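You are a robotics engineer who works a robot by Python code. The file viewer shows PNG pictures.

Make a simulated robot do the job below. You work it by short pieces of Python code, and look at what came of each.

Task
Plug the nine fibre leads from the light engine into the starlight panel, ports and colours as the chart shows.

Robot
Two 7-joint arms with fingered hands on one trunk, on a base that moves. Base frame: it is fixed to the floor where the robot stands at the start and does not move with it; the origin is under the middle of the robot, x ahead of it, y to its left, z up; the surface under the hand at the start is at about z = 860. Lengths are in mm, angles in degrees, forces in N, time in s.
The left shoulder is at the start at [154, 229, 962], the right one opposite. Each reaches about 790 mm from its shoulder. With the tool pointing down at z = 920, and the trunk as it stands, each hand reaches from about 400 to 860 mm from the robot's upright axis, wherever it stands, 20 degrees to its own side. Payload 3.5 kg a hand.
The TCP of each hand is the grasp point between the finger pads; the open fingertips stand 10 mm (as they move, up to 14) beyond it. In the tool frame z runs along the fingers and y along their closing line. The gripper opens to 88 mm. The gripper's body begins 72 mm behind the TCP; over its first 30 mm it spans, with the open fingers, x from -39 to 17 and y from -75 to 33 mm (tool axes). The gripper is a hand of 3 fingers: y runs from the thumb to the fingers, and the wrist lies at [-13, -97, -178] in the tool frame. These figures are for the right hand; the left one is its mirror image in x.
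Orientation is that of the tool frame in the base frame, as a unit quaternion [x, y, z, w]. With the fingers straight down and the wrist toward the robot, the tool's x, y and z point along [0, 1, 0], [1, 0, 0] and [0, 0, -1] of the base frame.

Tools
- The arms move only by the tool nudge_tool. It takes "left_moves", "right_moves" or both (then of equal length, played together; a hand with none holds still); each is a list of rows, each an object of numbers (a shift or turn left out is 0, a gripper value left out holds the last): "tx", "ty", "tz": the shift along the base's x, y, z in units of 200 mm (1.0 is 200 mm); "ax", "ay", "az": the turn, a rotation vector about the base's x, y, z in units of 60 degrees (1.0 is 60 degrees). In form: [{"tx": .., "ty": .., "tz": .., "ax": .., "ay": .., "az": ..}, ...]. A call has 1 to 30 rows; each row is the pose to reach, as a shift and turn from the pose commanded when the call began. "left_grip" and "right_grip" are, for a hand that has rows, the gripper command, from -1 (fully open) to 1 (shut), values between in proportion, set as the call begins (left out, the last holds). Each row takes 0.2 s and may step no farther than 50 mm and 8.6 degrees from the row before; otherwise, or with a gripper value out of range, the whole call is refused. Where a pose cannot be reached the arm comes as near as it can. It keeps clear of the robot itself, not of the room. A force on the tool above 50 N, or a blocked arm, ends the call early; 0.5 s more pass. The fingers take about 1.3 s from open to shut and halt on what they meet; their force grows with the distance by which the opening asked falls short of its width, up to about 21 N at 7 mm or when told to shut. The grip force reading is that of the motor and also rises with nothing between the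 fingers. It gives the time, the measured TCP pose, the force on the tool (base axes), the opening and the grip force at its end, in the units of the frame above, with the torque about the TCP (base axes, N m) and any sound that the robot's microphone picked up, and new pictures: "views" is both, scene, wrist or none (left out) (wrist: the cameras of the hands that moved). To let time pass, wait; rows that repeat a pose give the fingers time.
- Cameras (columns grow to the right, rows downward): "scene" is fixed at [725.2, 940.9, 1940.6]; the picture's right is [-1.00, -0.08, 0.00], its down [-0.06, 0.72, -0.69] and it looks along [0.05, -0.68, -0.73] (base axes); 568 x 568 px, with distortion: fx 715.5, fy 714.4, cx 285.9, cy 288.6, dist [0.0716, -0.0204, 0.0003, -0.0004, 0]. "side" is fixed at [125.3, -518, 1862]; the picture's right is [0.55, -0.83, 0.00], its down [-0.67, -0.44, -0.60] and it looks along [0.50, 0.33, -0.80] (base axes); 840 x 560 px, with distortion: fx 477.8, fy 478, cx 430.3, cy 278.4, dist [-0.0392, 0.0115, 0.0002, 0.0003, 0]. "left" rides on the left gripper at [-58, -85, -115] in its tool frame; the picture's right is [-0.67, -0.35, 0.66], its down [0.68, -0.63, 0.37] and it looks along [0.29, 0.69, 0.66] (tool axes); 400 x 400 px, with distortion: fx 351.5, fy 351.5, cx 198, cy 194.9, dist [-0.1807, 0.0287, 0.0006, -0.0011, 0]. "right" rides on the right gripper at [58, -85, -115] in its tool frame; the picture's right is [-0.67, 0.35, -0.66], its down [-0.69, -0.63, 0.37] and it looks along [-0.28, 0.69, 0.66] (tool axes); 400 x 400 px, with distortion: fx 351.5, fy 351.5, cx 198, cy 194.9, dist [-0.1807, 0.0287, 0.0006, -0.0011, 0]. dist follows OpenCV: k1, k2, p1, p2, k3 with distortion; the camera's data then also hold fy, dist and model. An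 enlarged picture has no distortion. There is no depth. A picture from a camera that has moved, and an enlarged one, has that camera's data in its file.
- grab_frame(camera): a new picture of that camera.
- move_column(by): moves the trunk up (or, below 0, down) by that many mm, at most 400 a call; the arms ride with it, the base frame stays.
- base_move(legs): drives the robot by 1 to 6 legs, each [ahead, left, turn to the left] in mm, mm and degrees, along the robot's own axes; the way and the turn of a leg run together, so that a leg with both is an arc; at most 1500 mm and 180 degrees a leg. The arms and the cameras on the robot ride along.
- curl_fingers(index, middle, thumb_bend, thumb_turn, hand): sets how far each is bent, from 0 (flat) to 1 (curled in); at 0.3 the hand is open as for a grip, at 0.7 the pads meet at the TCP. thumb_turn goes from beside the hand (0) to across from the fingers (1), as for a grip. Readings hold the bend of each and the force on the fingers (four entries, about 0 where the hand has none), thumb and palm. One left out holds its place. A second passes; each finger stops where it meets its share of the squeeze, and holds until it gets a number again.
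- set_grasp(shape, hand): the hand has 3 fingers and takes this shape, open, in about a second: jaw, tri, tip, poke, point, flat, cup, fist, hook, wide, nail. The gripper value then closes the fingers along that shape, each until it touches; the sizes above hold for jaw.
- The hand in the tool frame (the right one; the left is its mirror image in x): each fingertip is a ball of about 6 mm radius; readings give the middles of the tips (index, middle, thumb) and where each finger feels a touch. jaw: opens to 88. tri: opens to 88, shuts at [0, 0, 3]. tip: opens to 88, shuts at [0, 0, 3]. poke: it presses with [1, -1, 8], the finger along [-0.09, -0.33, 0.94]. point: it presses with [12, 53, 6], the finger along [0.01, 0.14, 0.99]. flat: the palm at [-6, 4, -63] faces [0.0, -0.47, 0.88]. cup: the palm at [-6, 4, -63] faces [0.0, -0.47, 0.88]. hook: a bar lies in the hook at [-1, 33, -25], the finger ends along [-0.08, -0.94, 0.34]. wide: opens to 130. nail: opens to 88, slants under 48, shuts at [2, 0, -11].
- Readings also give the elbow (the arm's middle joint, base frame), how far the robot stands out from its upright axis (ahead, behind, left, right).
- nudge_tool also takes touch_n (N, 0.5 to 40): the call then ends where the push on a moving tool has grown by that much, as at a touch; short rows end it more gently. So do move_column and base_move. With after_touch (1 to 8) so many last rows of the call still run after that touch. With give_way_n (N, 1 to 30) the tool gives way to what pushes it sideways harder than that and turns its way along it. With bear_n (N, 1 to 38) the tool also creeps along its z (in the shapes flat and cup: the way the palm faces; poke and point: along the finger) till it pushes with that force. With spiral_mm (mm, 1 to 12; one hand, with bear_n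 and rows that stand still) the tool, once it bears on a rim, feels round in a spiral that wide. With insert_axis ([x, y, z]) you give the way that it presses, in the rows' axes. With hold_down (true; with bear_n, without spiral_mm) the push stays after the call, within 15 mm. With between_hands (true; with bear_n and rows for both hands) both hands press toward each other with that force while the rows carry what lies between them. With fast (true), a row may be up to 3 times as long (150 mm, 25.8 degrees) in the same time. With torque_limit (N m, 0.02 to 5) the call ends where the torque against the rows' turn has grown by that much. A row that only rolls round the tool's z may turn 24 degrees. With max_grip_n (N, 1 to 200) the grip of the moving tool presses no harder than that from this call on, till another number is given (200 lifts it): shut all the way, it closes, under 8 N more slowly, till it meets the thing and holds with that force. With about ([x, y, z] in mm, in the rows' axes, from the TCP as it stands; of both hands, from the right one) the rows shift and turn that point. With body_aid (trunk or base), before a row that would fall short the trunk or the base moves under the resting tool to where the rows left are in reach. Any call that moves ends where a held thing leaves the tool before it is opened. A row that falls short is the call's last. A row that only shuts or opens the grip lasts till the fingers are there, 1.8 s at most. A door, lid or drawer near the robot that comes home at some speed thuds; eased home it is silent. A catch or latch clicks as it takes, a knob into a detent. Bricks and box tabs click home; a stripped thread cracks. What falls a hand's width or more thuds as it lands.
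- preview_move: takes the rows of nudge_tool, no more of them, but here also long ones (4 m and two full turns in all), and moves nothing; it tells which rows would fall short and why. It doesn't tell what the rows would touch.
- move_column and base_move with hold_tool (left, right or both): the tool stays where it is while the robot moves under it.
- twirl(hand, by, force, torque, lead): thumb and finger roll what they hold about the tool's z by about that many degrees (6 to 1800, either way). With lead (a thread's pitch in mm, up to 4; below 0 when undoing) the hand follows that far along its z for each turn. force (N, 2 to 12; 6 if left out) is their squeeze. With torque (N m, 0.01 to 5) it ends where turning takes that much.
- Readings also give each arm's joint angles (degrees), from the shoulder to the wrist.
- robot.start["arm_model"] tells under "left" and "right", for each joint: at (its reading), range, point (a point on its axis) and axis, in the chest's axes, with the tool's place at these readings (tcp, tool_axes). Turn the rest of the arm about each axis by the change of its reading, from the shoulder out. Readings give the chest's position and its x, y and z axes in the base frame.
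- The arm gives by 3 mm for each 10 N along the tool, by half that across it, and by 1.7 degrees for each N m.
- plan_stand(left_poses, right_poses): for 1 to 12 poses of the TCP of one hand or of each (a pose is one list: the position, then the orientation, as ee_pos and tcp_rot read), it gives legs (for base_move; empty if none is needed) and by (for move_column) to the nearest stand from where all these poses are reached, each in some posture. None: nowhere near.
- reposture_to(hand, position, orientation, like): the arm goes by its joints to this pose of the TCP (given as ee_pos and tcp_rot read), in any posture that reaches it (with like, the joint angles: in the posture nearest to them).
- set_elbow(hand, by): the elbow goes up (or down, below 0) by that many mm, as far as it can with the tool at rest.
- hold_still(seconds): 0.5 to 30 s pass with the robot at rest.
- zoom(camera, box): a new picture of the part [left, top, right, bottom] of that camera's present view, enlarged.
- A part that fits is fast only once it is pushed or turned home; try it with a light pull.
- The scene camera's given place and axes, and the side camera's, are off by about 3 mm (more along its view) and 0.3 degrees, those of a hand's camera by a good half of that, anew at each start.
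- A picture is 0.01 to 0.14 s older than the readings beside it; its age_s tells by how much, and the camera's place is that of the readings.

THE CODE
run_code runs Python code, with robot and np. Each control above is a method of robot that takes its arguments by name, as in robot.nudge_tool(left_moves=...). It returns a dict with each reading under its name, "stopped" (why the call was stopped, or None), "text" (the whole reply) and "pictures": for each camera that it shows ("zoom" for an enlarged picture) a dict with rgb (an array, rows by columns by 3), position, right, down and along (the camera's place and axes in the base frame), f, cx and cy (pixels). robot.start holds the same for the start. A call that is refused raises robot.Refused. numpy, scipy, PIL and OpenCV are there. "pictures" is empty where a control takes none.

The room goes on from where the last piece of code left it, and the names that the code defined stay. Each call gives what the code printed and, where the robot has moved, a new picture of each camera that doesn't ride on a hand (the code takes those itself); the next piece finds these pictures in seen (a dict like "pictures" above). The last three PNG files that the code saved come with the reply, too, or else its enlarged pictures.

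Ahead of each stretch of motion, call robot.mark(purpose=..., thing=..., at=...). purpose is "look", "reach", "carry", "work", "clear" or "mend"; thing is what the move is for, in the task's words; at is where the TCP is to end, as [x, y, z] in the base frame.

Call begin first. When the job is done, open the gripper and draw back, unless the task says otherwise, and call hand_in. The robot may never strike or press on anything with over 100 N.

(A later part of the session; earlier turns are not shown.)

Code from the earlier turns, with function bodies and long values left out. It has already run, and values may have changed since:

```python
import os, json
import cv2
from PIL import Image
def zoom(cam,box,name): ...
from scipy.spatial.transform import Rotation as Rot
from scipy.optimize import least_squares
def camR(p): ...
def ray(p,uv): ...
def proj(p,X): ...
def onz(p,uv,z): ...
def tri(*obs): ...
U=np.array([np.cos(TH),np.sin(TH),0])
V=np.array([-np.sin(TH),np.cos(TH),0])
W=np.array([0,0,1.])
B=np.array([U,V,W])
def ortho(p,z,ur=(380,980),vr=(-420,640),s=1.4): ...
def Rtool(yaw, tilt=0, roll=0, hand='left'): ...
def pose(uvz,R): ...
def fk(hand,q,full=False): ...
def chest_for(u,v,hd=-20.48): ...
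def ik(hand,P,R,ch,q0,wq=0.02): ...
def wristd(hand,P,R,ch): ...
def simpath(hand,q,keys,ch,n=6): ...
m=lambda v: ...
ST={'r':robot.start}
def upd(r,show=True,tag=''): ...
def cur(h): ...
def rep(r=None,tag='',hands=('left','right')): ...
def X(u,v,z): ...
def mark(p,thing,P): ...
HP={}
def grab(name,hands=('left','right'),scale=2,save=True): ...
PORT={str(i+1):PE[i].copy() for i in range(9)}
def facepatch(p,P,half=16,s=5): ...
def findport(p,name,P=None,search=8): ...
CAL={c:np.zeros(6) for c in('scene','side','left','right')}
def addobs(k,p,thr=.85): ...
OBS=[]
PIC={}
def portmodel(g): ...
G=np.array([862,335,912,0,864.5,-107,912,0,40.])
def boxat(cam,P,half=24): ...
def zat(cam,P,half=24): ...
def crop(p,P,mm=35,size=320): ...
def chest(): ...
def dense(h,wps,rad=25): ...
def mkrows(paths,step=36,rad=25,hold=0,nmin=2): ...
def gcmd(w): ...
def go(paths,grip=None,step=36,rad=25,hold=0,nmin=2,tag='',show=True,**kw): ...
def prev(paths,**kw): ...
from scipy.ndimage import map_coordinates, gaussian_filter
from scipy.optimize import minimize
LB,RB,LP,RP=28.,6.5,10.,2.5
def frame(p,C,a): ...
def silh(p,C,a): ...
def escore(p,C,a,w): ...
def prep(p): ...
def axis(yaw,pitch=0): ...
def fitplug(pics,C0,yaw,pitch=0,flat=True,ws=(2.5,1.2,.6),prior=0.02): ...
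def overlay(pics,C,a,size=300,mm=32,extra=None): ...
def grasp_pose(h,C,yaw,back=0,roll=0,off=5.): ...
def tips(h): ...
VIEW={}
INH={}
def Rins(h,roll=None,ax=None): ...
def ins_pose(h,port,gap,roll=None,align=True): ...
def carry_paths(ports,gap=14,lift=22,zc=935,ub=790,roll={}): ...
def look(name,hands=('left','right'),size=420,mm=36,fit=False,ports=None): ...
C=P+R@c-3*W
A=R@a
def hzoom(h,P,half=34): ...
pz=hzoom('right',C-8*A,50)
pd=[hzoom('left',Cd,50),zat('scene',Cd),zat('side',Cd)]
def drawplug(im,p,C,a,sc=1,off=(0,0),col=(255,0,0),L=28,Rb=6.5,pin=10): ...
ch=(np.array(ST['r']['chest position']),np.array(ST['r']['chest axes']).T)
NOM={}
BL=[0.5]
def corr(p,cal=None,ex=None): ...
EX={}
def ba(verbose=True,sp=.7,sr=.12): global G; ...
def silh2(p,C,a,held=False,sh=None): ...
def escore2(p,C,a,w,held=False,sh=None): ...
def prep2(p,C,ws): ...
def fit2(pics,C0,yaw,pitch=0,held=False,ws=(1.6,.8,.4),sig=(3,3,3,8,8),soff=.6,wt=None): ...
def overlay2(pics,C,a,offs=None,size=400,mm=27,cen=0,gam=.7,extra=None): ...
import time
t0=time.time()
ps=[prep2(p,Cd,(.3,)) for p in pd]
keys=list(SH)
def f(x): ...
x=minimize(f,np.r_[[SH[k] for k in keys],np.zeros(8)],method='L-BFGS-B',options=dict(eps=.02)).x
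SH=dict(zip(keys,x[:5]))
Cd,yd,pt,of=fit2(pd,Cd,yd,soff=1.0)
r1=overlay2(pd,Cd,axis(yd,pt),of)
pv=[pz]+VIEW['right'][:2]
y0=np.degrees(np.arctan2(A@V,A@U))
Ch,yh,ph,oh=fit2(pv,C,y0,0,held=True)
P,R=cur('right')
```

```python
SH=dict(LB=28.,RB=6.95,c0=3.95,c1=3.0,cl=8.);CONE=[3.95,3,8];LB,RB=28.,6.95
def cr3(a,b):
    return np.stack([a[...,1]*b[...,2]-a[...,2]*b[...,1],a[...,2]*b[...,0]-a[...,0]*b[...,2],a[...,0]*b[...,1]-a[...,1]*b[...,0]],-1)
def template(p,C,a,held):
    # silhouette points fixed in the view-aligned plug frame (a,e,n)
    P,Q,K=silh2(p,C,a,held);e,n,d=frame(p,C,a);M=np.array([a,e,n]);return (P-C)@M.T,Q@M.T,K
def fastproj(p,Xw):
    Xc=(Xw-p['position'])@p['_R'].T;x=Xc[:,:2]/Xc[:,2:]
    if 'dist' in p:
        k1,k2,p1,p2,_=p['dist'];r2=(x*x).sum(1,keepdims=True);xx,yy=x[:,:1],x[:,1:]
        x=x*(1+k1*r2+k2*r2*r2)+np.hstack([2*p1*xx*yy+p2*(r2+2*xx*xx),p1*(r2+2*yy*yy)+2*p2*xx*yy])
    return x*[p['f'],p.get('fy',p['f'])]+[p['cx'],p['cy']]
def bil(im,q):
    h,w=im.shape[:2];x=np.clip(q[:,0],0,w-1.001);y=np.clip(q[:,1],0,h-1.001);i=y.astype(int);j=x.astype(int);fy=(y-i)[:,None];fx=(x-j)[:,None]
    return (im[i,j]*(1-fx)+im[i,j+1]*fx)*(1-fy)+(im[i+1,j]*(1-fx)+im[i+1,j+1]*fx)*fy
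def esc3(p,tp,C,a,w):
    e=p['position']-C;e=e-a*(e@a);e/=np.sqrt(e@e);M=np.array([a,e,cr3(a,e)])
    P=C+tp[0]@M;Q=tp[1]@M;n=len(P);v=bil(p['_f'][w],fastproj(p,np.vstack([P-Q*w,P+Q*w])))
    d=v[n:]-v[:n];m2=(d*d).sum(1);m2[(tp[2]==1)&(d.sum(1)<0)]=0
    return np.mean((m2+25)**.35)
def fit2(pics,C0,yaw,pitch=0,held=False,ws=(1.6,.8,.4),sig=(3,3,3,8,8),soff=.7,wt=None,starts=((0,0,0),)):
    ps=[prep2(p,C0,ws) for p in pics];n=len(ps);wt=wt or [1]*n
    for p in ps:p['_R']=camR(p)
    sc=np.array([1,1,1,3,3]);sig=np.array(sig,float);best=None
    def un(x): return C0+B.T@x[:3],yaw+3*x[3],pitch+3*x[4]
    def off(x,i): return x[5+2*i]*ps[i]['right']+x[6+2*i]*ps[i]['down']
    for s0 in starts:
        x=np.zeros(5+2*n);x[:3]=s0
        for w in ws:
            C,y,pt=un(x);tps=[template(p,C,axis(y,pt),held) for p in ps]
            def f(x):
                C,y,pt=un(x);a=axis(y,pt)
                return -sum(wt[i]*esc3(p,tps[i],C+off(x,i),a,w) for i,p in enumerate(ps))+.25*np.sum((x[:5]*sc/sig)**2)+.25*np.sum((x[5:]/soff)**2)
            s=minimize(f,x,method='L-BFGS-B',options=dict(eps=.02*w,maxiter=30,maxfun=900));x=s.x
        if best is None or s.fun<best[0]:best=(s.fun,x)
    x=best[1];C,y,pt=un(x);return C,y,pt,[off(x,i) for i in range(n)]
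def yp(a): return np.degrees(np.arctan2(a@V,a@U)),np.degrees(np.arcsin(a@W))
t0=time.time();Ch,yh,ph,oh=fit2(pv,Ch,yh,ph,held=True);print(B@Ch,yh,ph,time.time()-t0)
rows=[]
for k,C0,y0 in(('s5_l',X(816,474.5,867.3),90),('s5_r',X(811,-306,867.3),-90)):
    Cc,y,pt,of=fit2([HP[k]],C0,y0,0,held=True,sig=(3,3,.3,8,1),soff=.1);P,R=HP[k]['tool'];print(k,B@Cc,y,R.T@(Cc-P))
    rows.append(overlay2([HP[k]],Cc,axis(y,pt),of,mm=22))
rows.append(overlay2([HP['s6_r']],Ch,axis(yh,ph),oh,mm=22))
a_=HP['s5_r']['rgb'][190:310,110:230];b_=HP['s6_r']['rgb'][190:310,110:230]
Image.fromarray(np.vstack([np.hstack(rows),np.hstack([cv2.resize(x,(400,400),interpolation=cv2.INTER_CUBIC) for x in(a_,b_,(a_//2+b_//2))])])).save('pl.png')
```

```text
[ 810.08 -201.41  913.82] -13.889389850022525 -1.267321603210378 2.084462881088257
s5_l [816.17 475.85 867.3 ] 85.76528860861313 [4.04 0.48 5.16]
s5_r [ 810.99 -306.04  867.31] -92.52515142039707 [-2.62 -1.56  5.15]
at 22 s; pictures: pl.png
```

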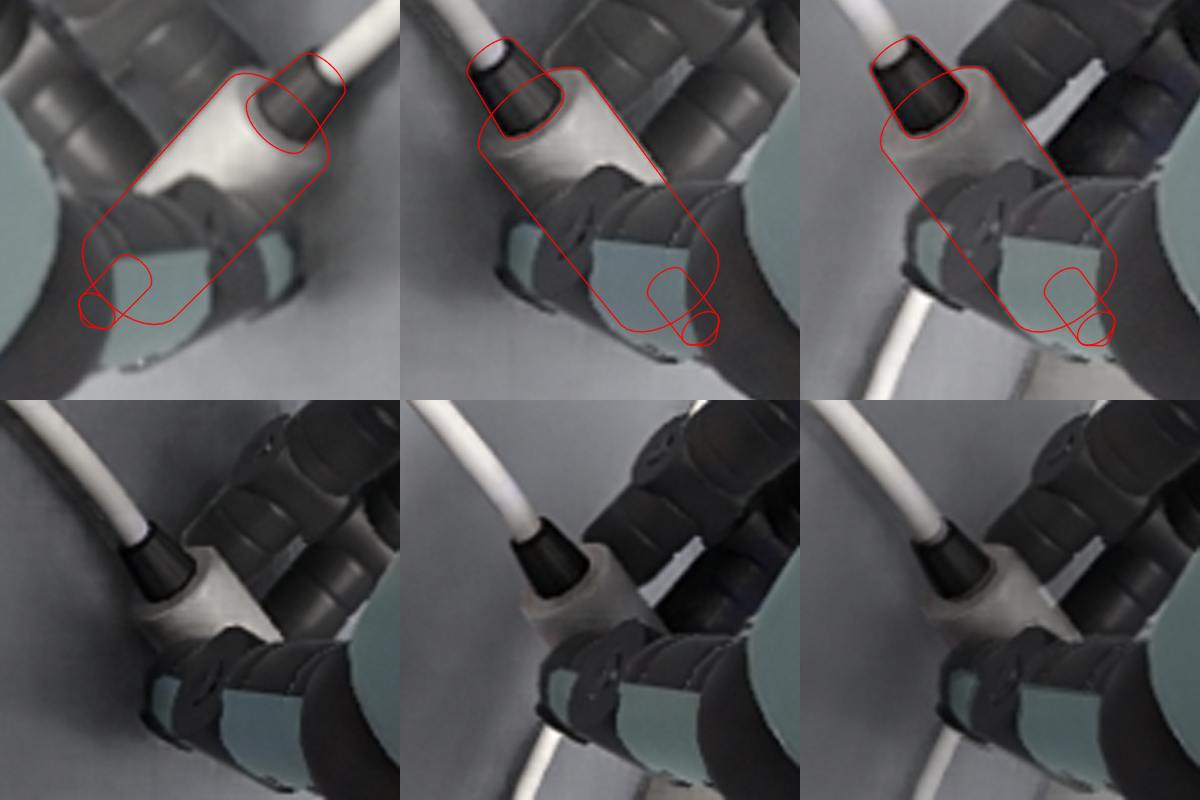

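```python
POSE={}
def raw(h):
    r=ST['r'];return np.array(r[h+'_ee_pos'],float),Rot.from_quat(r[h+'_tcp_rot']).as_matrix()
def sync(h):
    p=dict(robot.grab_frame(camera=h)['pictures'][h]);p['hand']=h;p['tool']=raw(h)
    P,R=raw(h);Rc=camR(p).T@NOM[h][1];Pc=p['position']-Rc@NOM[h][0]
    Rb=Rot.from_rotvec(.5*Rot.from_matrix(Rc@R.T).as_rotvec()).as_matrix()@R
    POSE[h]=((P+Pc)/2,Rb,id(ST['r']));HP['now_'+h[0]]=p;return p
def cur(h):
    if h not in POSE or POSE[h][2]!=id(ST['r']): sync(h)
    return POSE[h][0].copy(),POSE[h][1].copy()
KEEP=[]
def upd(r,show=True,tag=''):
    ST['r']=r;KEEP.append({k:v for k,v in r.items() if k!='pictures'});POSE.clear()
    if show: rep(r,tag)
    return r
def hzoom(h,P,half=34):
    base=sync(h);c=np.clip(proj(corr(base),P)[0],half,400-half)
    p=dict(robot.zoom(camera=h,box=[int(c[0]-half),int(c[1]-half),int(c[0]+half),int(c[1]+half)])['pictures']['zoom']);p['hand']=h;p['tool']=raw(h);return p
def views(h,C,half=50): return [hzoom(h,C,half),zat('scene',C),zat('side',C)]
T=7
ZG=869.8
def grasp_pose(h,C,yaw,back=0,roll=1,off=6.):
    y0=yaw-(90 if h=='left' else -90)
    R=Rtool(y0,T,roll,h);a=axis(yaw)
    P=C-off*a-back*Rtool(y0,0,0,h)[:,1];P=P.copy();P[2]=ZG
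    return P,R
GP={'left':grasp_pose('left',Cd,yd)}
P,R=cur('right');c=R.T@(Ch-P);a=R.T@axis(yh,ph)
Rd=Rtool(75,13,1,'right');Pd=X(792,-200,868.5)-Rd@c;print(B@Pd,yp(Rd@a))
mark('mend','white fibre lead: set the creeping plug down, reach the dropped one',Pd)
paths={'left':[(GP['left'][0]+40*W,GP['left'][1],25),(GP['left'][0]+16*W,None)],'right':[(Pd+12*W,Rd,10),(Pd,Rd)]}
r=go(paths,grip={'left':gcmd(22),'right':1.0},max_grip_n=8,step=30,tag='set down')
print(r['right_fingertips'],r.get('right_touch'))
```

```text
[ 788.62 -198.18  876.21] (np.float64(-17.048173811534912), np.float64(-1.1867767254914083))
[set down] t=23.7 stopped=None
   l uvz [796.14 399.51 885.4 ] F [ 0.54 -0.01  0.5 ] w 22.0 gf 0.0 ff [0.0, 0.1, 0.1, 0.0, 0.1, 0.0]
   r uvz [ 787.4  -196.74  875.4 ] F [-0.35 -0.77 -0.1 ] w 8.8 gf 8.5 ff [4.8, 1.5, 0.0, 0.0, 6.5, 0.1]
[[3.9, 11.2, 3.3], [-9.6, 8.4, 4.2], [1.0, -10.6, 2.0]] [[4.9, 7.5, 3.3], [-8.5, 5.4, 5.6], [1.5, -6.6, 4.0]]
at 24 s; pictures: scene, side
```

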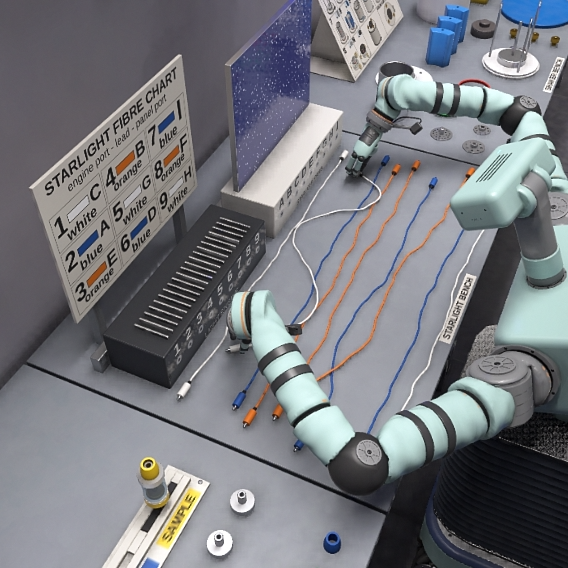

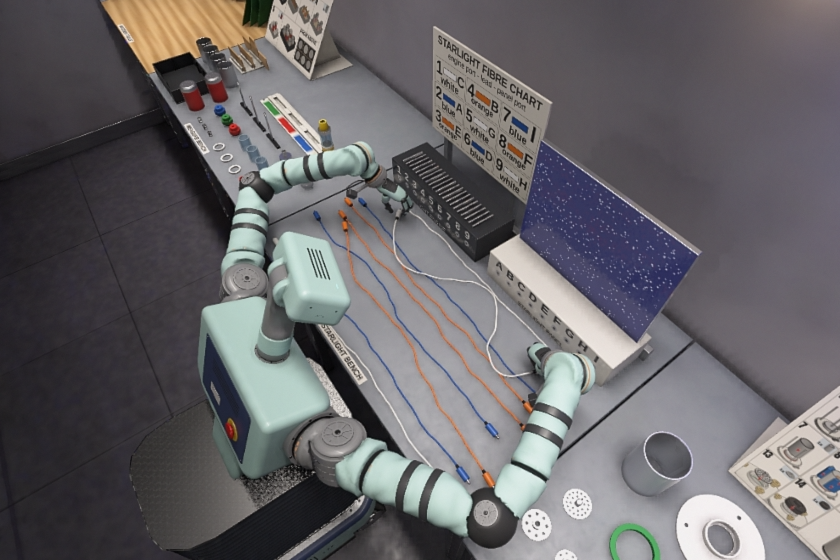

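```python
P,R=cur('right');Cr=P+R@c;yr,pr=yp(R@a)
pv=views('right',Cr-6*axis(yr));Cr,yr,pr,of=fit2(pv,Cr,yr,pr,held=True);print('held',B@Cr,yr,pr,R.T@(Cr-P))
r0=overlay2(pv,Cr,axis(yr,pr),of,size=330)
mark('mend','white fibre lead: loosen the grip on the panel-end plug',P)
r=go({'right':[(P-1*W,None)]},grip=gcmd(22),hold=2,tag='open')
pv=views('right',Cr-6*axis(yr));Cr[2]=867.3;Cr,yr,pr,of=fit2(pv,Cr,yr,0,held=True,sig=(4,4,.7,10,2));print('free',B@Cr,yr,pr)
pl=views('left',Cd);Cl,yl,pl_,ofl=fit2(pl,Cd,yd,0,held=True,sig=(3,3,.7,8,2));print(B@Cl,yl,pl_,[B@o for o in ofl])
Image.fromarray(np.vstack([r0,overlay2(pv,Cr,axis(yr,pr),of,size=330),overlay2(pl,Cl,axis(yl,pl_),ofl,size=330)])).save('pl.png')
```

```text
held [ 791.27 -198.86  867.97] -20.246912784023667 -2.221894850958111 [-2.88 -0.61  8.51]
[open] t=25.6 stopped=None
   r uvz [ 788.48 -197.62  872.3 ] F [ 0.33 -0.3   0.  ] w 20.3 gf 0.1 ff [0.1, 0.0, 0.1, 0.1, 0.0, 0.0]
free [ 791.61 -203.84  866.94] -24.24158476646312 -0.7112527440753524
[801.3  403.98 866.92] 40.81585552587962 1.0032803592877384 [array([-0.  ,  0.23, -0.1 ]), array([ 0.  , -0.06,  0.05]), array([ 0.11, -0.17, -0.05])]
at 26 s; pictures: scene, side, pl.png
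```

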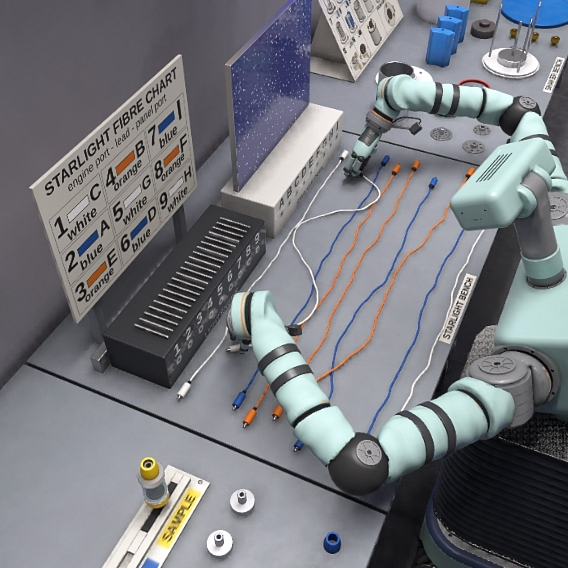

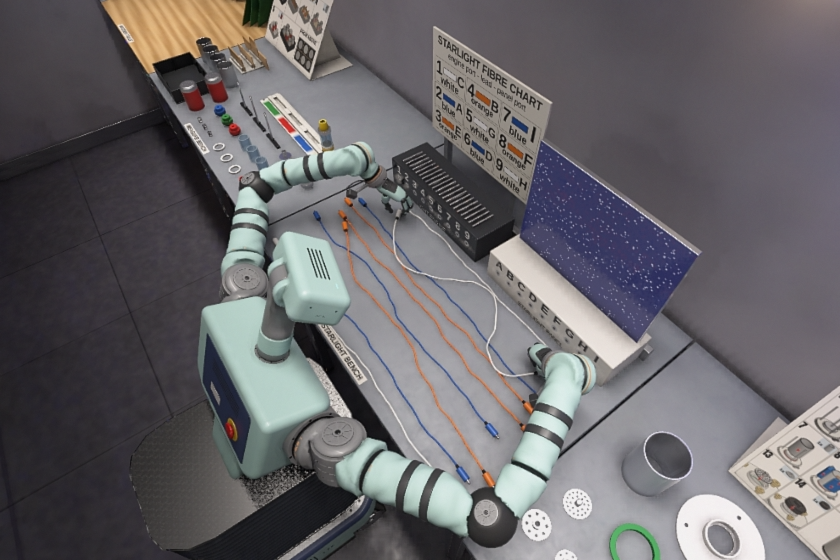

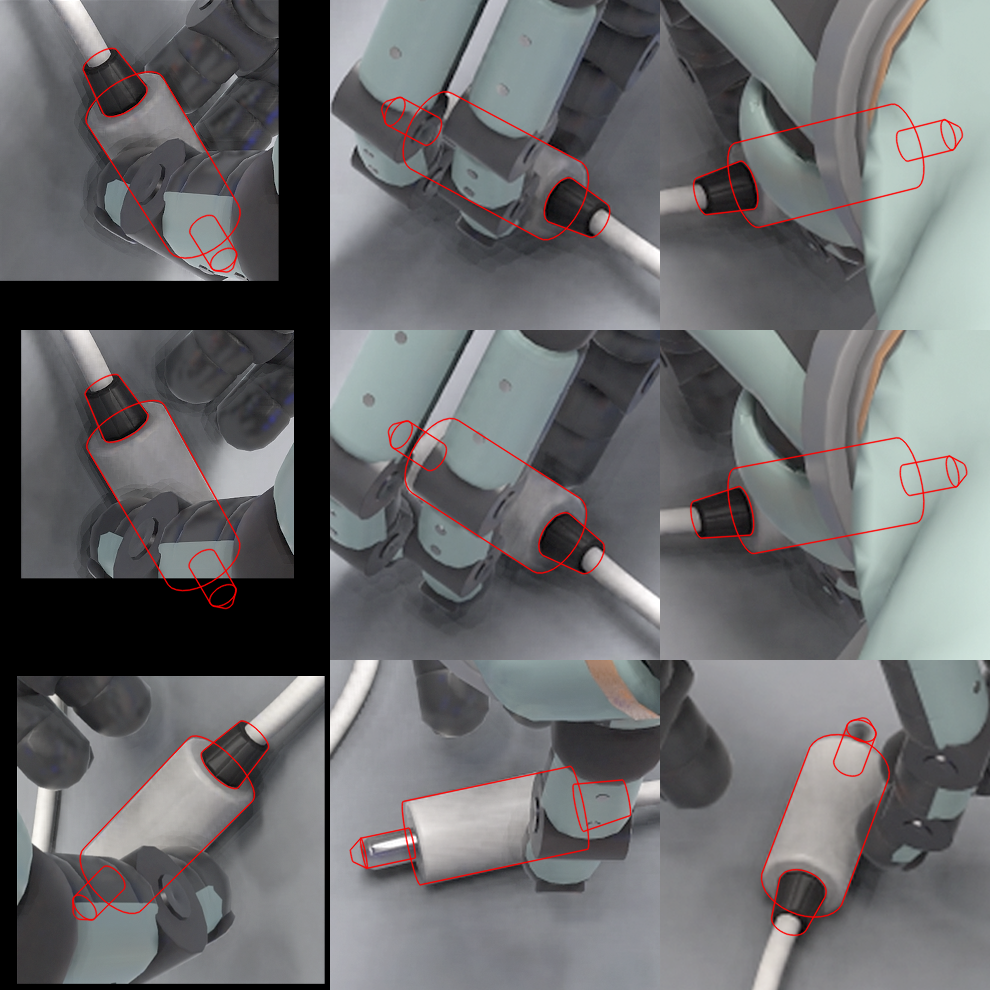

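```python
Cl[2]=Cr[2]=867.2
GP={'left':grasp_pose('left',Cl,yl),'right':grasp_pose('right',Cr,-21.,back=-2.5)}
mark('mend','white fibre lead: grip both plugs deeper',GP['left'][0])
r=go({h:[GP[h]] for h in GP},step=9,hold=2,tag='down')
for h in GP: print(B@cur(h)[0],r[h+'_mean force'],tips(h).round(1).tolist())
```

```text
[down] t=27.5 stopped=None
   l uvz [795.41 398.59 872.  ] F [ 0.03 -0.95  0.4 ] w 22.0 gf 0.1 ff [1.3, 0.0, 0.1, 0.0, 0.0, 0.0]
   r uvz [ 786.11 -199.57  872.7 ] F [ 0.14 -0.37  2.5 ] w 21.2 gf 0.0 ff [2.0, 0.0, 0.0, 0.1, 0.1, 0.0]
[795.42 399.68 872.01] [0.44, -0.33, 1.46] [[802.2, 384.7, 866.6], [813.8, 392.8, 869.8], [783.4, 413.5, 870.5]]
[ 786.07 -199.45  872.09] [0.27, -1.11, 2.31] [[787.5, -182.7, 868.1], [800.8, -187.5, 868.1], [780.4, -216.6, 869.9]]
at 28 s; pictures: scene, side
```

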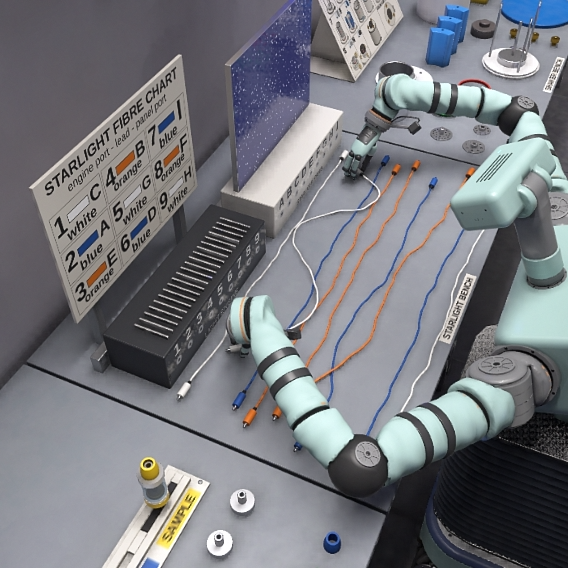

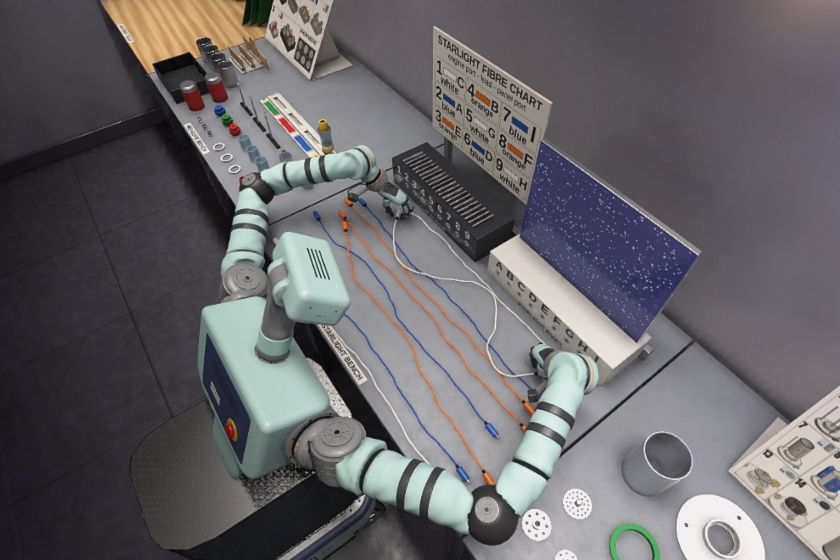

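```python
T=6
GP={'left':grasp_pose('left',Cl,yl,roll=6),'right':grasp_pose('right',Cr,-21.,back=-2.5,roll=6)}
for h in GP: GP[h][0][2]=871.3
mark('mend','white fibre lead: grip both plugs deeper',GP['left'][0])
r=go({h:[GP[h]] for h in GP},step=15,hold=5,bear_n=5,tag='roll')
for h in GP: print(B@cur(h)[0],r.get(h+'_mean force'),tips(h).round(1).tolist(),r.get(h+'_touch'))
```

```text
[roll] t=29.6 stopped=None
   l uvz [797.35 399.42 872.5 ] F [-1.04 -0.92  4.2 ] w 22.1 gf 0.1 ff [4.7, 0.0, 0.1, 0.0, 0.0, 0.0]
   r uvz [ 786.62 -198.63  873.  ] F [-1.22 -1.31  4.1 ] w 21.6 gf 0.1 ff [4.2, 0.0, 0.1, 0.0, 0.0, 0.0]
[797.4  399.71 872.47] [-0.11, -0.93, 6.13] [[804.7, 384.7, 866.7], [815.6, 392.8, 868.8], [785.5, 413.7, 872.4]] [[-7.7, 18.3, 9.9], None, None]
[ 786.45 -198.59  872.98] [-0.61, 0.32, 5.49] [[788.2, -181.4, 867.8], [800.9, -186.9, 867.3], [780.8, -215.9, 872.3]] [[8.1, 18.1, 9.5], None, None]
at 30 s; pictures: scene, side
```

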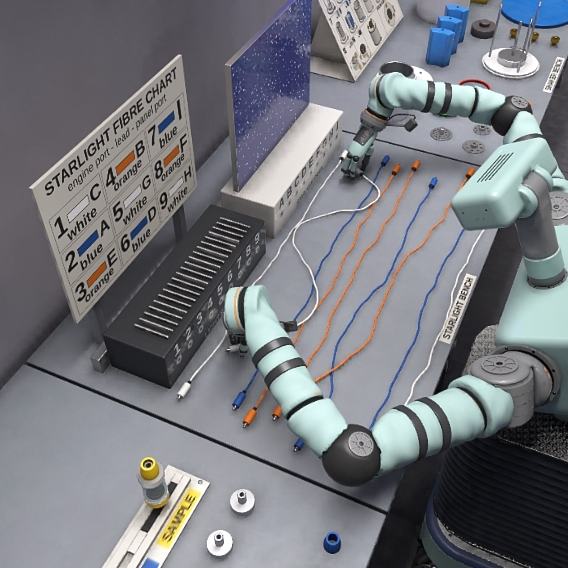

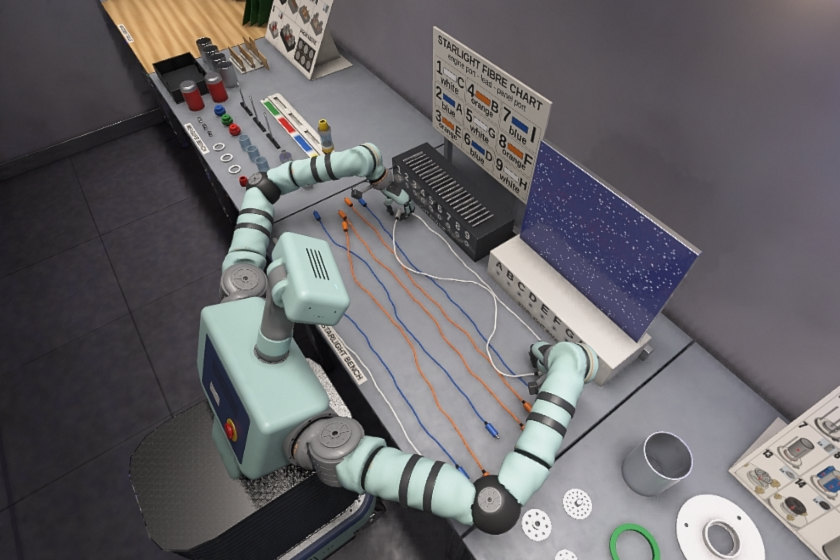

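```python
GP={'left':grasp_pose('left',Cl,yl,roll=-5),'right':grasp_pose('right',Cr,-21.,back=-2.5,roll=-5)}
for h in GP: GP[h][0][2]=871.8
mark('mend','white fibre lead: grip both plugs deeper',GP['left'][0])
r=go({h:[GP[h]] for h in GP},step=25,hold=4,bear_n=5,tag='roll')
for h in GP: print(B@cur(h)[0],r.get(h+'_mean force'),tips(h).round(1).tolist(),r.get(h+'_touch'))
rows=[]
for h,C0,y0 in(('left',Cl,yl),('right',Cr,yr)):
    pv=views(h,C0-4*axis(y0));C1,y1,p1,of=fit2(pv,C0,y0,0,held=True,sig=(4,4,.7,10,2));P,R=cur(h);print(h,B@C1,y1,p1,R.T@(C1-P));rows.append(overlay2(pv,C1,axis(y1,p1),of,size=330))
Image.fromarray(np.vstack(rows)).save('pl.png')
```

```text
[roll] t=31.5 stopped=None
   l uvz [794.95 400.13 871.2 ] F [-1.29 -0.27  6.8 ] w 21.4 gf 0.0 ff [0.0, 0.1, 0.1, 0.0, 5.9, 0.1]
   r uvz [ 787.33 -199.11  870.6 ] F [-0.06 -0.98  5.9 ] w 23.3 gf 0.0 ff [0.1, 0.0, 0.0, 0.0, 5.8, 0.1]
[795.31 400.53 872.62] [-0.64, 0.62, 6.57] [[802.4, 383.9, 871.1], [813.8, 393.6, 872.2], [784.8, 413.1, 868.4]] [None, None, [-3.0, -19.7, 9.9]]
[ 787.14 -199.62  871.  ] [-0.63, -0.48, 5.72] [[789.0, -181.8, 868.9], [801.8, -187.2, 868.4], [781.5, -216.7, 867.2]] [None, None, [2.9, -19.7, 9.6]]
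left [801.57 403.74 866.79] 40.981396937607464 0.543456024894088 [6.17 1.19 6.63]
right [ 791.35 -206.27  866.91] -26.88963014065289 -1.0152858817741093 [-5.88 -5.04  4.34]
at 32 s; pictures: scene, side, pl.png
```

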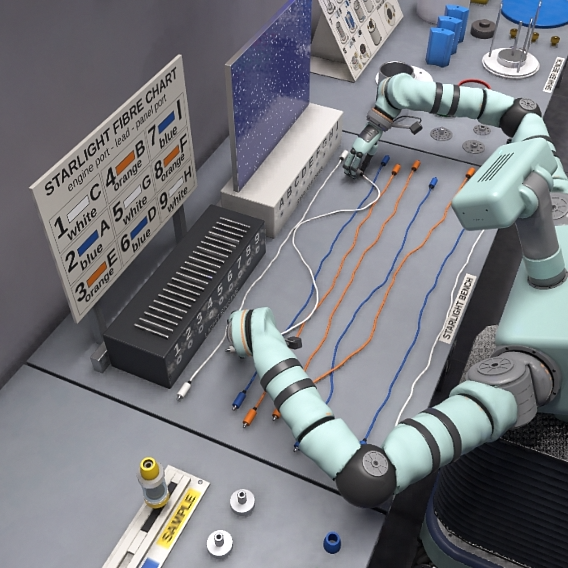

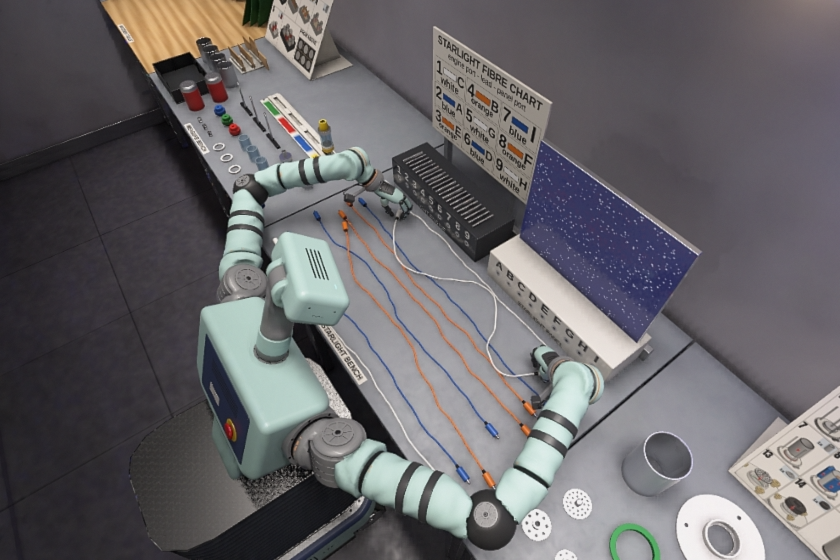

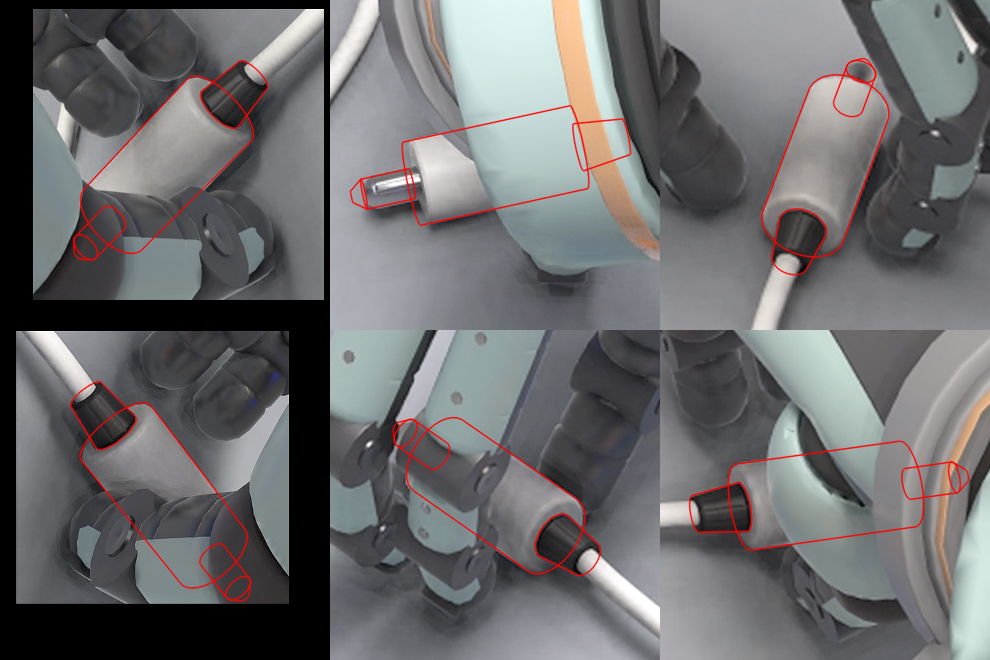

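```python
mark('mend','white fibre lead: grip both plugs deeper',GP['left'][0])
paths={}
for h,y0 in(('left',yl-90),('right',-21+90)):
    P,R=cur(h);paths[h]=[(P-0.6*W,Rtool(y0,T,-2.,h))]
r=go(paths,step=15,hold=4,bear_n=3.5,grip=1.0,max_grip_n=9,tag='close')
rows=[]
for h,C0,y0 in(('left',Cl,yl),('right',Cr,-21)):
    print(B@cur(h)[0],r.get(h+'_mean force'),r[h+'_fingertips'],r.get(h+'_touch'))
    P,R=cur(h);C0=P+6*axis(y0);C0[2]=867
    pv=views(h,C0-4*axis(y0));C1,y1,p1,of=fit2(pv,C0,y0,0,held=True,sig=(4,4,1.5,10,4));INH[h]=(R.T@(C1-P),R.T@axis(y1,p1));print(h,B@C1,y1,p1,INH[h]);rows.append(overlay2(pv,C1,axis(y1,p1),of,size=330))
Image.fromarray(np.vstack(rows)).save('pl.png')
```

```text
[close] t=33.3 stopped=None
   l uvz [796.86 399.88 871.9 ] F [ 0.05 -0.41  2.9 ] w 10.2 gf 9.4 ff [5.7, 3.2, 0.1, 0.0, 11.1, 0.0]
   r uvz [ 788.3  -199.71  870.5 ] F [ 1.12 -0.43  3.  ] w 9.9 gf 9.2 ff [5.2, 3.2, 0.1, 0.0, 10.2, 0.0]
[797.04 400.74 871.7 ] [0.02, 0.03, 2.15] [[-5.2, 9.9, 2.8], [9.3, 10.5, 3.2], [-0.3, -11.0, 2.0]] [[-4.8, 6.5, 3.0], [9.6, 7.2, 4.5], [0.4, -8.3, 3.5]]
left [801.36 405.3  866.33] 42.131614315177444 0.4641261145122578 (array([ 5.65, -0.84,  5.98]), array([ 0.99, -0.02,  0.1 ]))
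[ 787.31 -200.22  870.87] [-0.89, -0.21, 2.66] [[4.5, 10.7, 4.0], [-9.6, 9.3, 2.9], [0.5, -12.0, 1.9]] [[5.1, 5.3, 3.3], [-8.7, 4.8, 2.9], [0.1, -9.0, 5.6]]
right [ 793.05 -204.13  866.67] -26.35875681525441 0.49128525859026584 (array([-6.28, -1.79,  4.81]), array([-0.99, -0.1 ,  0.09]))
at 33 s; pictures: scene, side, pl.png
```

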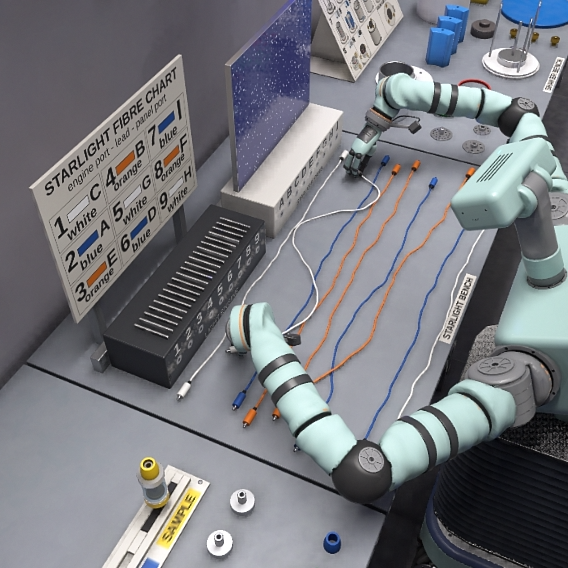

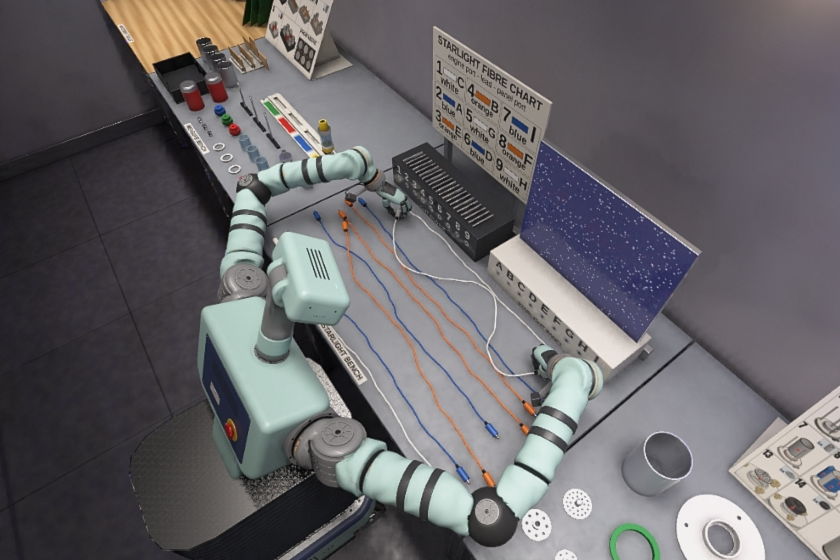

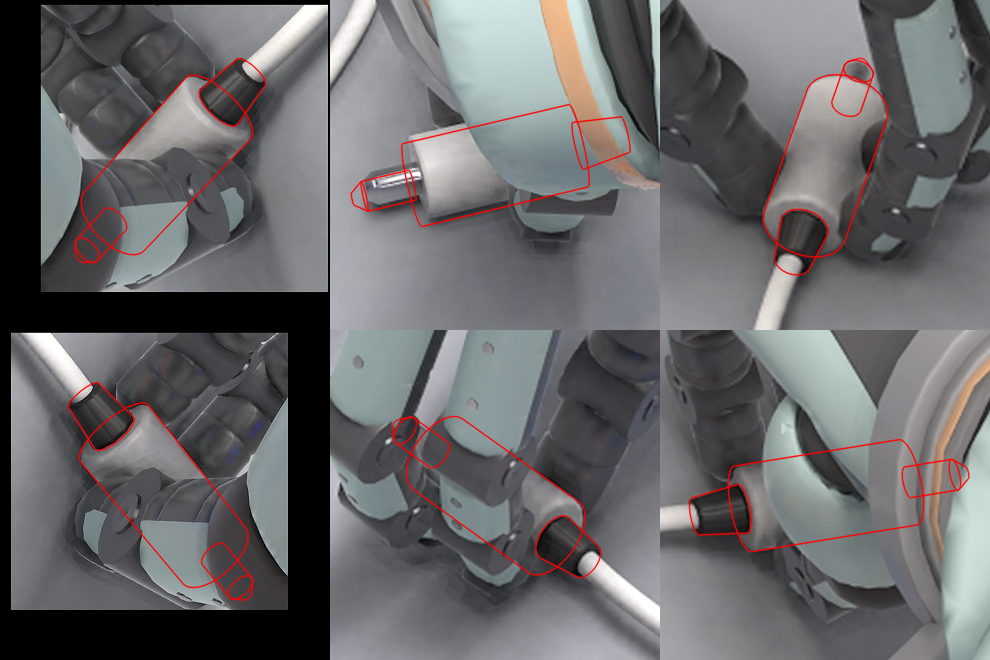

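```python
ROLL=-4
LP=9.5
GRIPPIC={h:hzoom(h,cur(h)[0]+3*cur(h)[1][:,2],50) for h in('left','right')}
def carry2(ports,gap=8,roll={},mid=None):
    out={}
    for h,port in ports.items():
        P,R=cur(h);Pt,Rt=ins_pose(h,port,gap,roll.get(h),align=True)
        out[h]=[(P+22*W,R,15),(Pt-16*U,Rt,20),(Pt,Rt)]
    return out
PORTS={'left':'5','right':'G'}
paths=carry2(PORTS)
mark('carry','white fibre lead to ports 5 and G',paths['right'][-1][0])
r=go(paths,step=34,max_grip_n=7,tag='carry')
def measure(hands=('left','right'),sig=(2,2,2.5,4,4),size=330,save=True):
    rows=[];out={}
    for h in hands:
        P,R=cur(h);c,a=INH[h];C0=P+R@c;y0,p0=yp(R@a)
        pv=views(h,C0-4*R@a);VIEW[h]=pv;C1,y1,p1,of=fit2(pv,C0,y0,p0,held=True,sig=sig,starts=((0,0,0),(0,0,-2.5)))
        A=axis(y1,p1);INH[h]=(R.T@(C1-P),R.T@A);tip=C1+A*(LB/2+LP);out[h]=(C1,A)
        print(h,'tip-port',B@(tip-PORT[PORTS[h]]),'yaw,pitch',round(y1,1),round(p1,1),'inhand',INH[h][0],INH[h][1],'off',np.round([np.linalg.norm(o) for o in of],1))
        rows.append(overlay2(pv,C1,A,of,size=size,mm=30,cen=4,extra=np.array(list(PORT.values()))))
    if save: Image.fromarray(np.vstack(rows)).save('pl.png')
    return out
M=measure()
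Image.fromarray(np.hstack([np.vstack([GRIPPIC[h]['rgb'],hzoom(h,cur(h)[0]+3*cur(h)[1][:,2],50)['rgb']]) for h in('left','right')])).save('cmp.png')
```

```text
[carry] t=35.6 stopped=None
   l uvz [830.99 335.34 907.8 ] F [-0.21 -0.29 -0.2 ] w 9.9 gf 7.2 ff [4.0, 2.1, 0.0, 0.1, 6.2, 0.0]
   r uvz [ 831.47 -188.39  910.1 ] F [-1.08  0.02 -0.3 ] w 9.5 gf 7.4 ff [3.1, 2.2, 0.1, 0.0, 5.4, 0.0]
left tip-port [-7.52 -1.32 -3.5 ] yaw,pitch 0.1 -3.3 inhand [ 5.6  -0.24  5.93] [ 0.99 -0.03  0.15] off [0.5 0.9 0.5]
right tip-port [-8.52 -2.15  0.21] yaw,pitch 0.4 1.9 inhand [-6.25 -2.54  5.63] [-0.99 -0.09  0.06] off [0.6 0.4 0.4]
at 36 s; pictures: scene, side, pl.png, cmp.png
```

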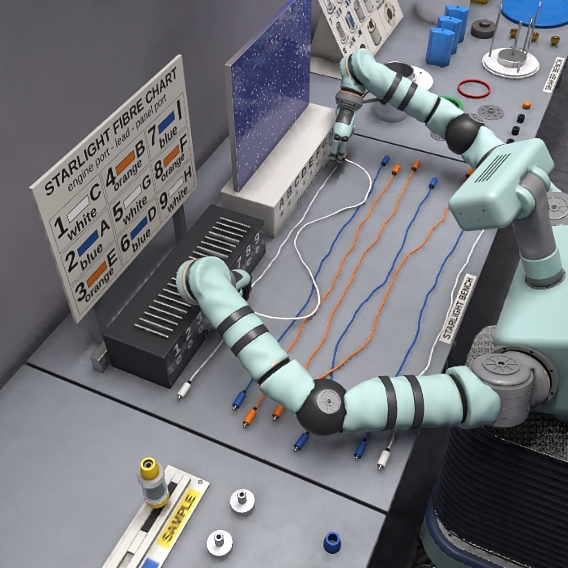

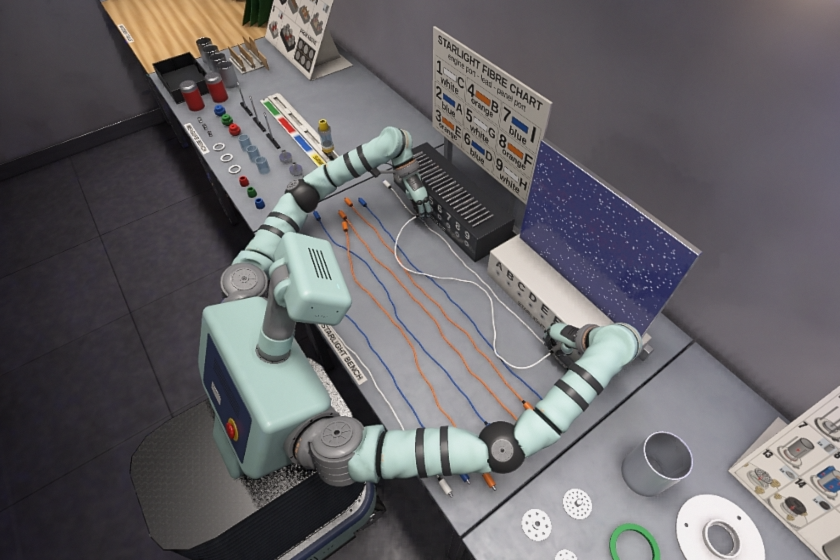

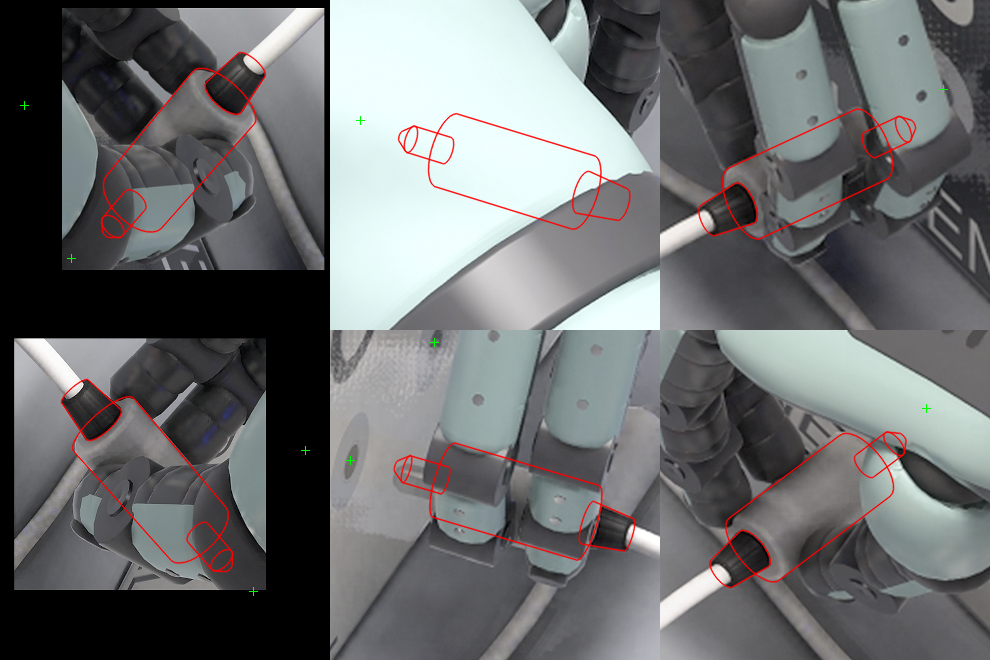

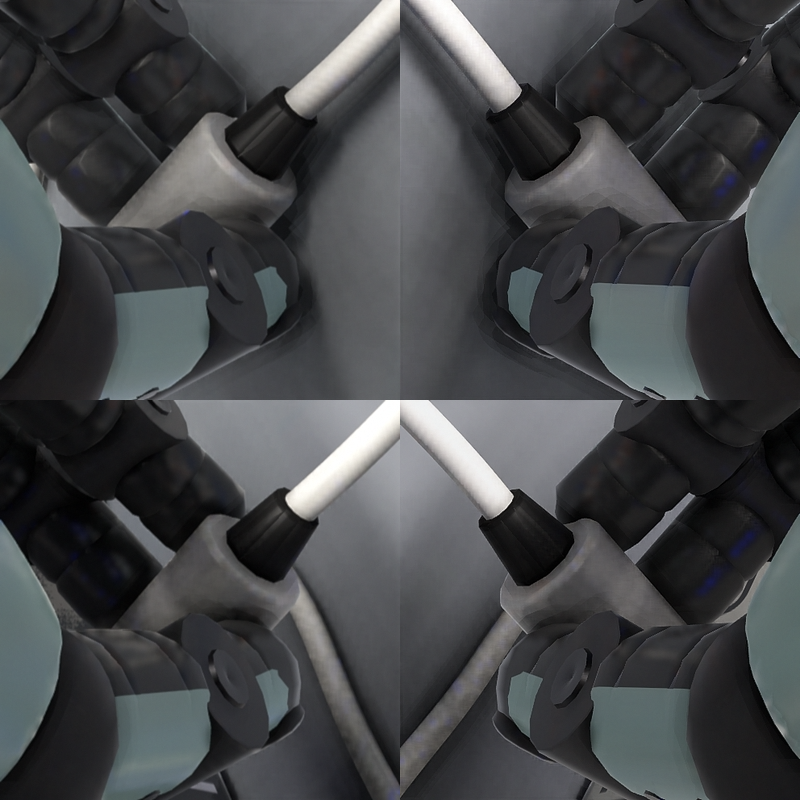

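```python
def silh2(p,C,a,held=False,sh=None):
    sh=sh or SH;L,Rb,c0,c1,cl=[sh[k] for k in('LB','RB','c0','c1','cl')]
    e,n,d=frame(p,C,a);P=[];Q=[];K=[];cam=p['position']
    ca=((cam-C)@a)/d
    def add(Pt,tg,out,k):
        nn=cr3(tg,Pt-cam);nn/=np.linalg.norm(nn)
        P.append(Pt);Q.append(nn if nn@out>0 else -nn);K.append(k)
    c=Rb/d
    for sg in(1,-1):
        m=c*e+sg*np.sqrt(1-c*c)*n
        if not held: ss=np.linspace(-12,12,9)
        elif 'tool' in p: ss=np.linspace(-12.5,2,12) if m@p['tool'][1][:,1]>0 else np.linspace(-12.8,-10.5,3)
        else: ss=np.linspace(-12.8,-10,3)
        for s in ss: add(C+a*s+Rb*m,a,m,0)
        if not held or p.get('pin'):
            for s in L/2+np.linspace(3.5,7,5 if held else 2): add(C+a*s+RP*m,a,m,0)
    if p.get('pin'):
        vw=C-cam;vw/=np.linalg.norm(vw);t1=a-vw*(a@vw);t1/=np.linalg.norm(t1)
        for t in np.radians([-60,-30,0,30,60]):
            m=t1*np.cos(t)+n*np.sin(t);P.append(C+a*(L/2+LP-RP)+RP*m);Q.append(m);K.append(0)
    k=(c0-c1)/cl;c=np.clip(k*(ca+(L/2+cl/2)/d)+(c0+c1)/2/d,-.9,.9)
    for sg in(1,-1):
        m=c*e+sg*np.sqrt(1-c*c)*n
        for t in np.linspace(.15 if ca<0 else .4,.85,5): add(C-a*(L/2+t*cl)+(c0+(c1-c0)*t)*m,-a*cl+(c1-c0)*m,m,1)
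    rear=((cam-(C-a*L/2))@(-a))>0
    if rear:
        for t in np.radians([-65,-45,-25,-8,8,25,45,65]):
            m=e*np.cos(t)+n*np.sin(t);add(C-a*L/2+c0*m,cr3(a,m),m+a,1)
    for t in np.radians([-70,-55,55,70]):
        m=(-e if rear else e)*np.cos(t)+n*np.sin(t);add(C-a*(L/2+cl)+c1*m,cr3(a,m),m-a,1)
    for sg in((-1,) if held else (1,-1)):
        face=((cam-(C+sg*a*L/2))@(sg*a))>0
        for t in np.radians([-70,-55,55,70] if face else [-65,-45,-25,-8,8,25,45,65]):
            m=(-e if face else e)*np.cos(t)+n*np.sin(t);add(C+sg*a*(L/2-.15)+(Rb-.15)*m,cr3(a,m),m+sg*a,0)
    return np.array(P),np.array(Q),np.array(K)
rows=[]
for h,y0 in(('left',42),('right',-25)):
    p=GRIPPIC[h];P,R=p['tool'];C0=P+6*axis(y0);C0[2]=866.9
    C1,y1,p1,of=fit2([p],C0,y0,0,held=True,sig=(4,4,.1,10,.1),soff=.05,ws=(1.2,.6,.3));pc=corr(p);Rb_=camR(pc).T@Rot.from_rotvec(np.radians(CAL[h][3:])).as_matrix()@NOM[h][1]
    print(h,'at grip',B@C1,y1,R.T@(C1-P),Rb_.T@axis(y1,p1));rows.append(overlay2([p],C1,axis(y1,p1),of,size=400,mm=20,cen=-6))
top=np.hstack(rows+[np.zeros((400,400,3),np.uint8)])
VIEW['right'][1]['pin']=True
rows=[top]
for h,use in(('left',[0,2]),('right',[0,1,2])):
    C0,A0=M[h];pv=[VIEW[h][i] for i in use]
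    if h=='right':C0=C0+.5*V-.5*W;A0=axis(2,0)
    C1,y1,p1,of=fit2(pv,C0,*yp(A0),held=True,sig=(2,2,2,4,4),ws=(1.,.6,.3));A=axis(y1,p1);P,R=cur(h)
    print(h,B@(C1+A*(14+LP)-PORT[PORTS[h]]),y1,p1,R.T@(C1-P),R.T@A,[np.linalg.norm(o).round(1) for o in of]);M[h]=(C1,A)
    im=overlay2(pv,C1,A,of,size=400,mm=27,cen=2,extra=np.array(list(PORT.values())));rows.append(np.hstack([im,np.zeros((400,1200-im.shape[1],3),np.uint8)]))
Image.fromarray(np.vstack(rows)).save('pl.png')
```

```text
left at grip [802.1  405.07 866.91] 42.17002869772422 [ 6.8  -0.7   5.72] [ 0.99 -0.03  0.11]
right at grip [ 792.57 -204.21  866.89] -26.282482887594142 [-5.19 -2.84  4.05] [-0.99 -0.1   0.1 ]
left [-7.52 -1.41 -3.66] -0.41378723100141473 -2.5503879115344343 [ 5.54 -0.38  6.39] [ 0.99 -0.02  0.14] [np.float64(0.5), np.float64(0.4)]
right [-8.46 -0.77 -0.8 ] 1.9119017275202896 0.4706237075555527 [-6.34 -1.83  6.12] [-0.99 -0.06  0.09] [np.float64(0.5), np.float64(0.3), np.float64(0.2)]
at 36 s; pictures: pl.png
```

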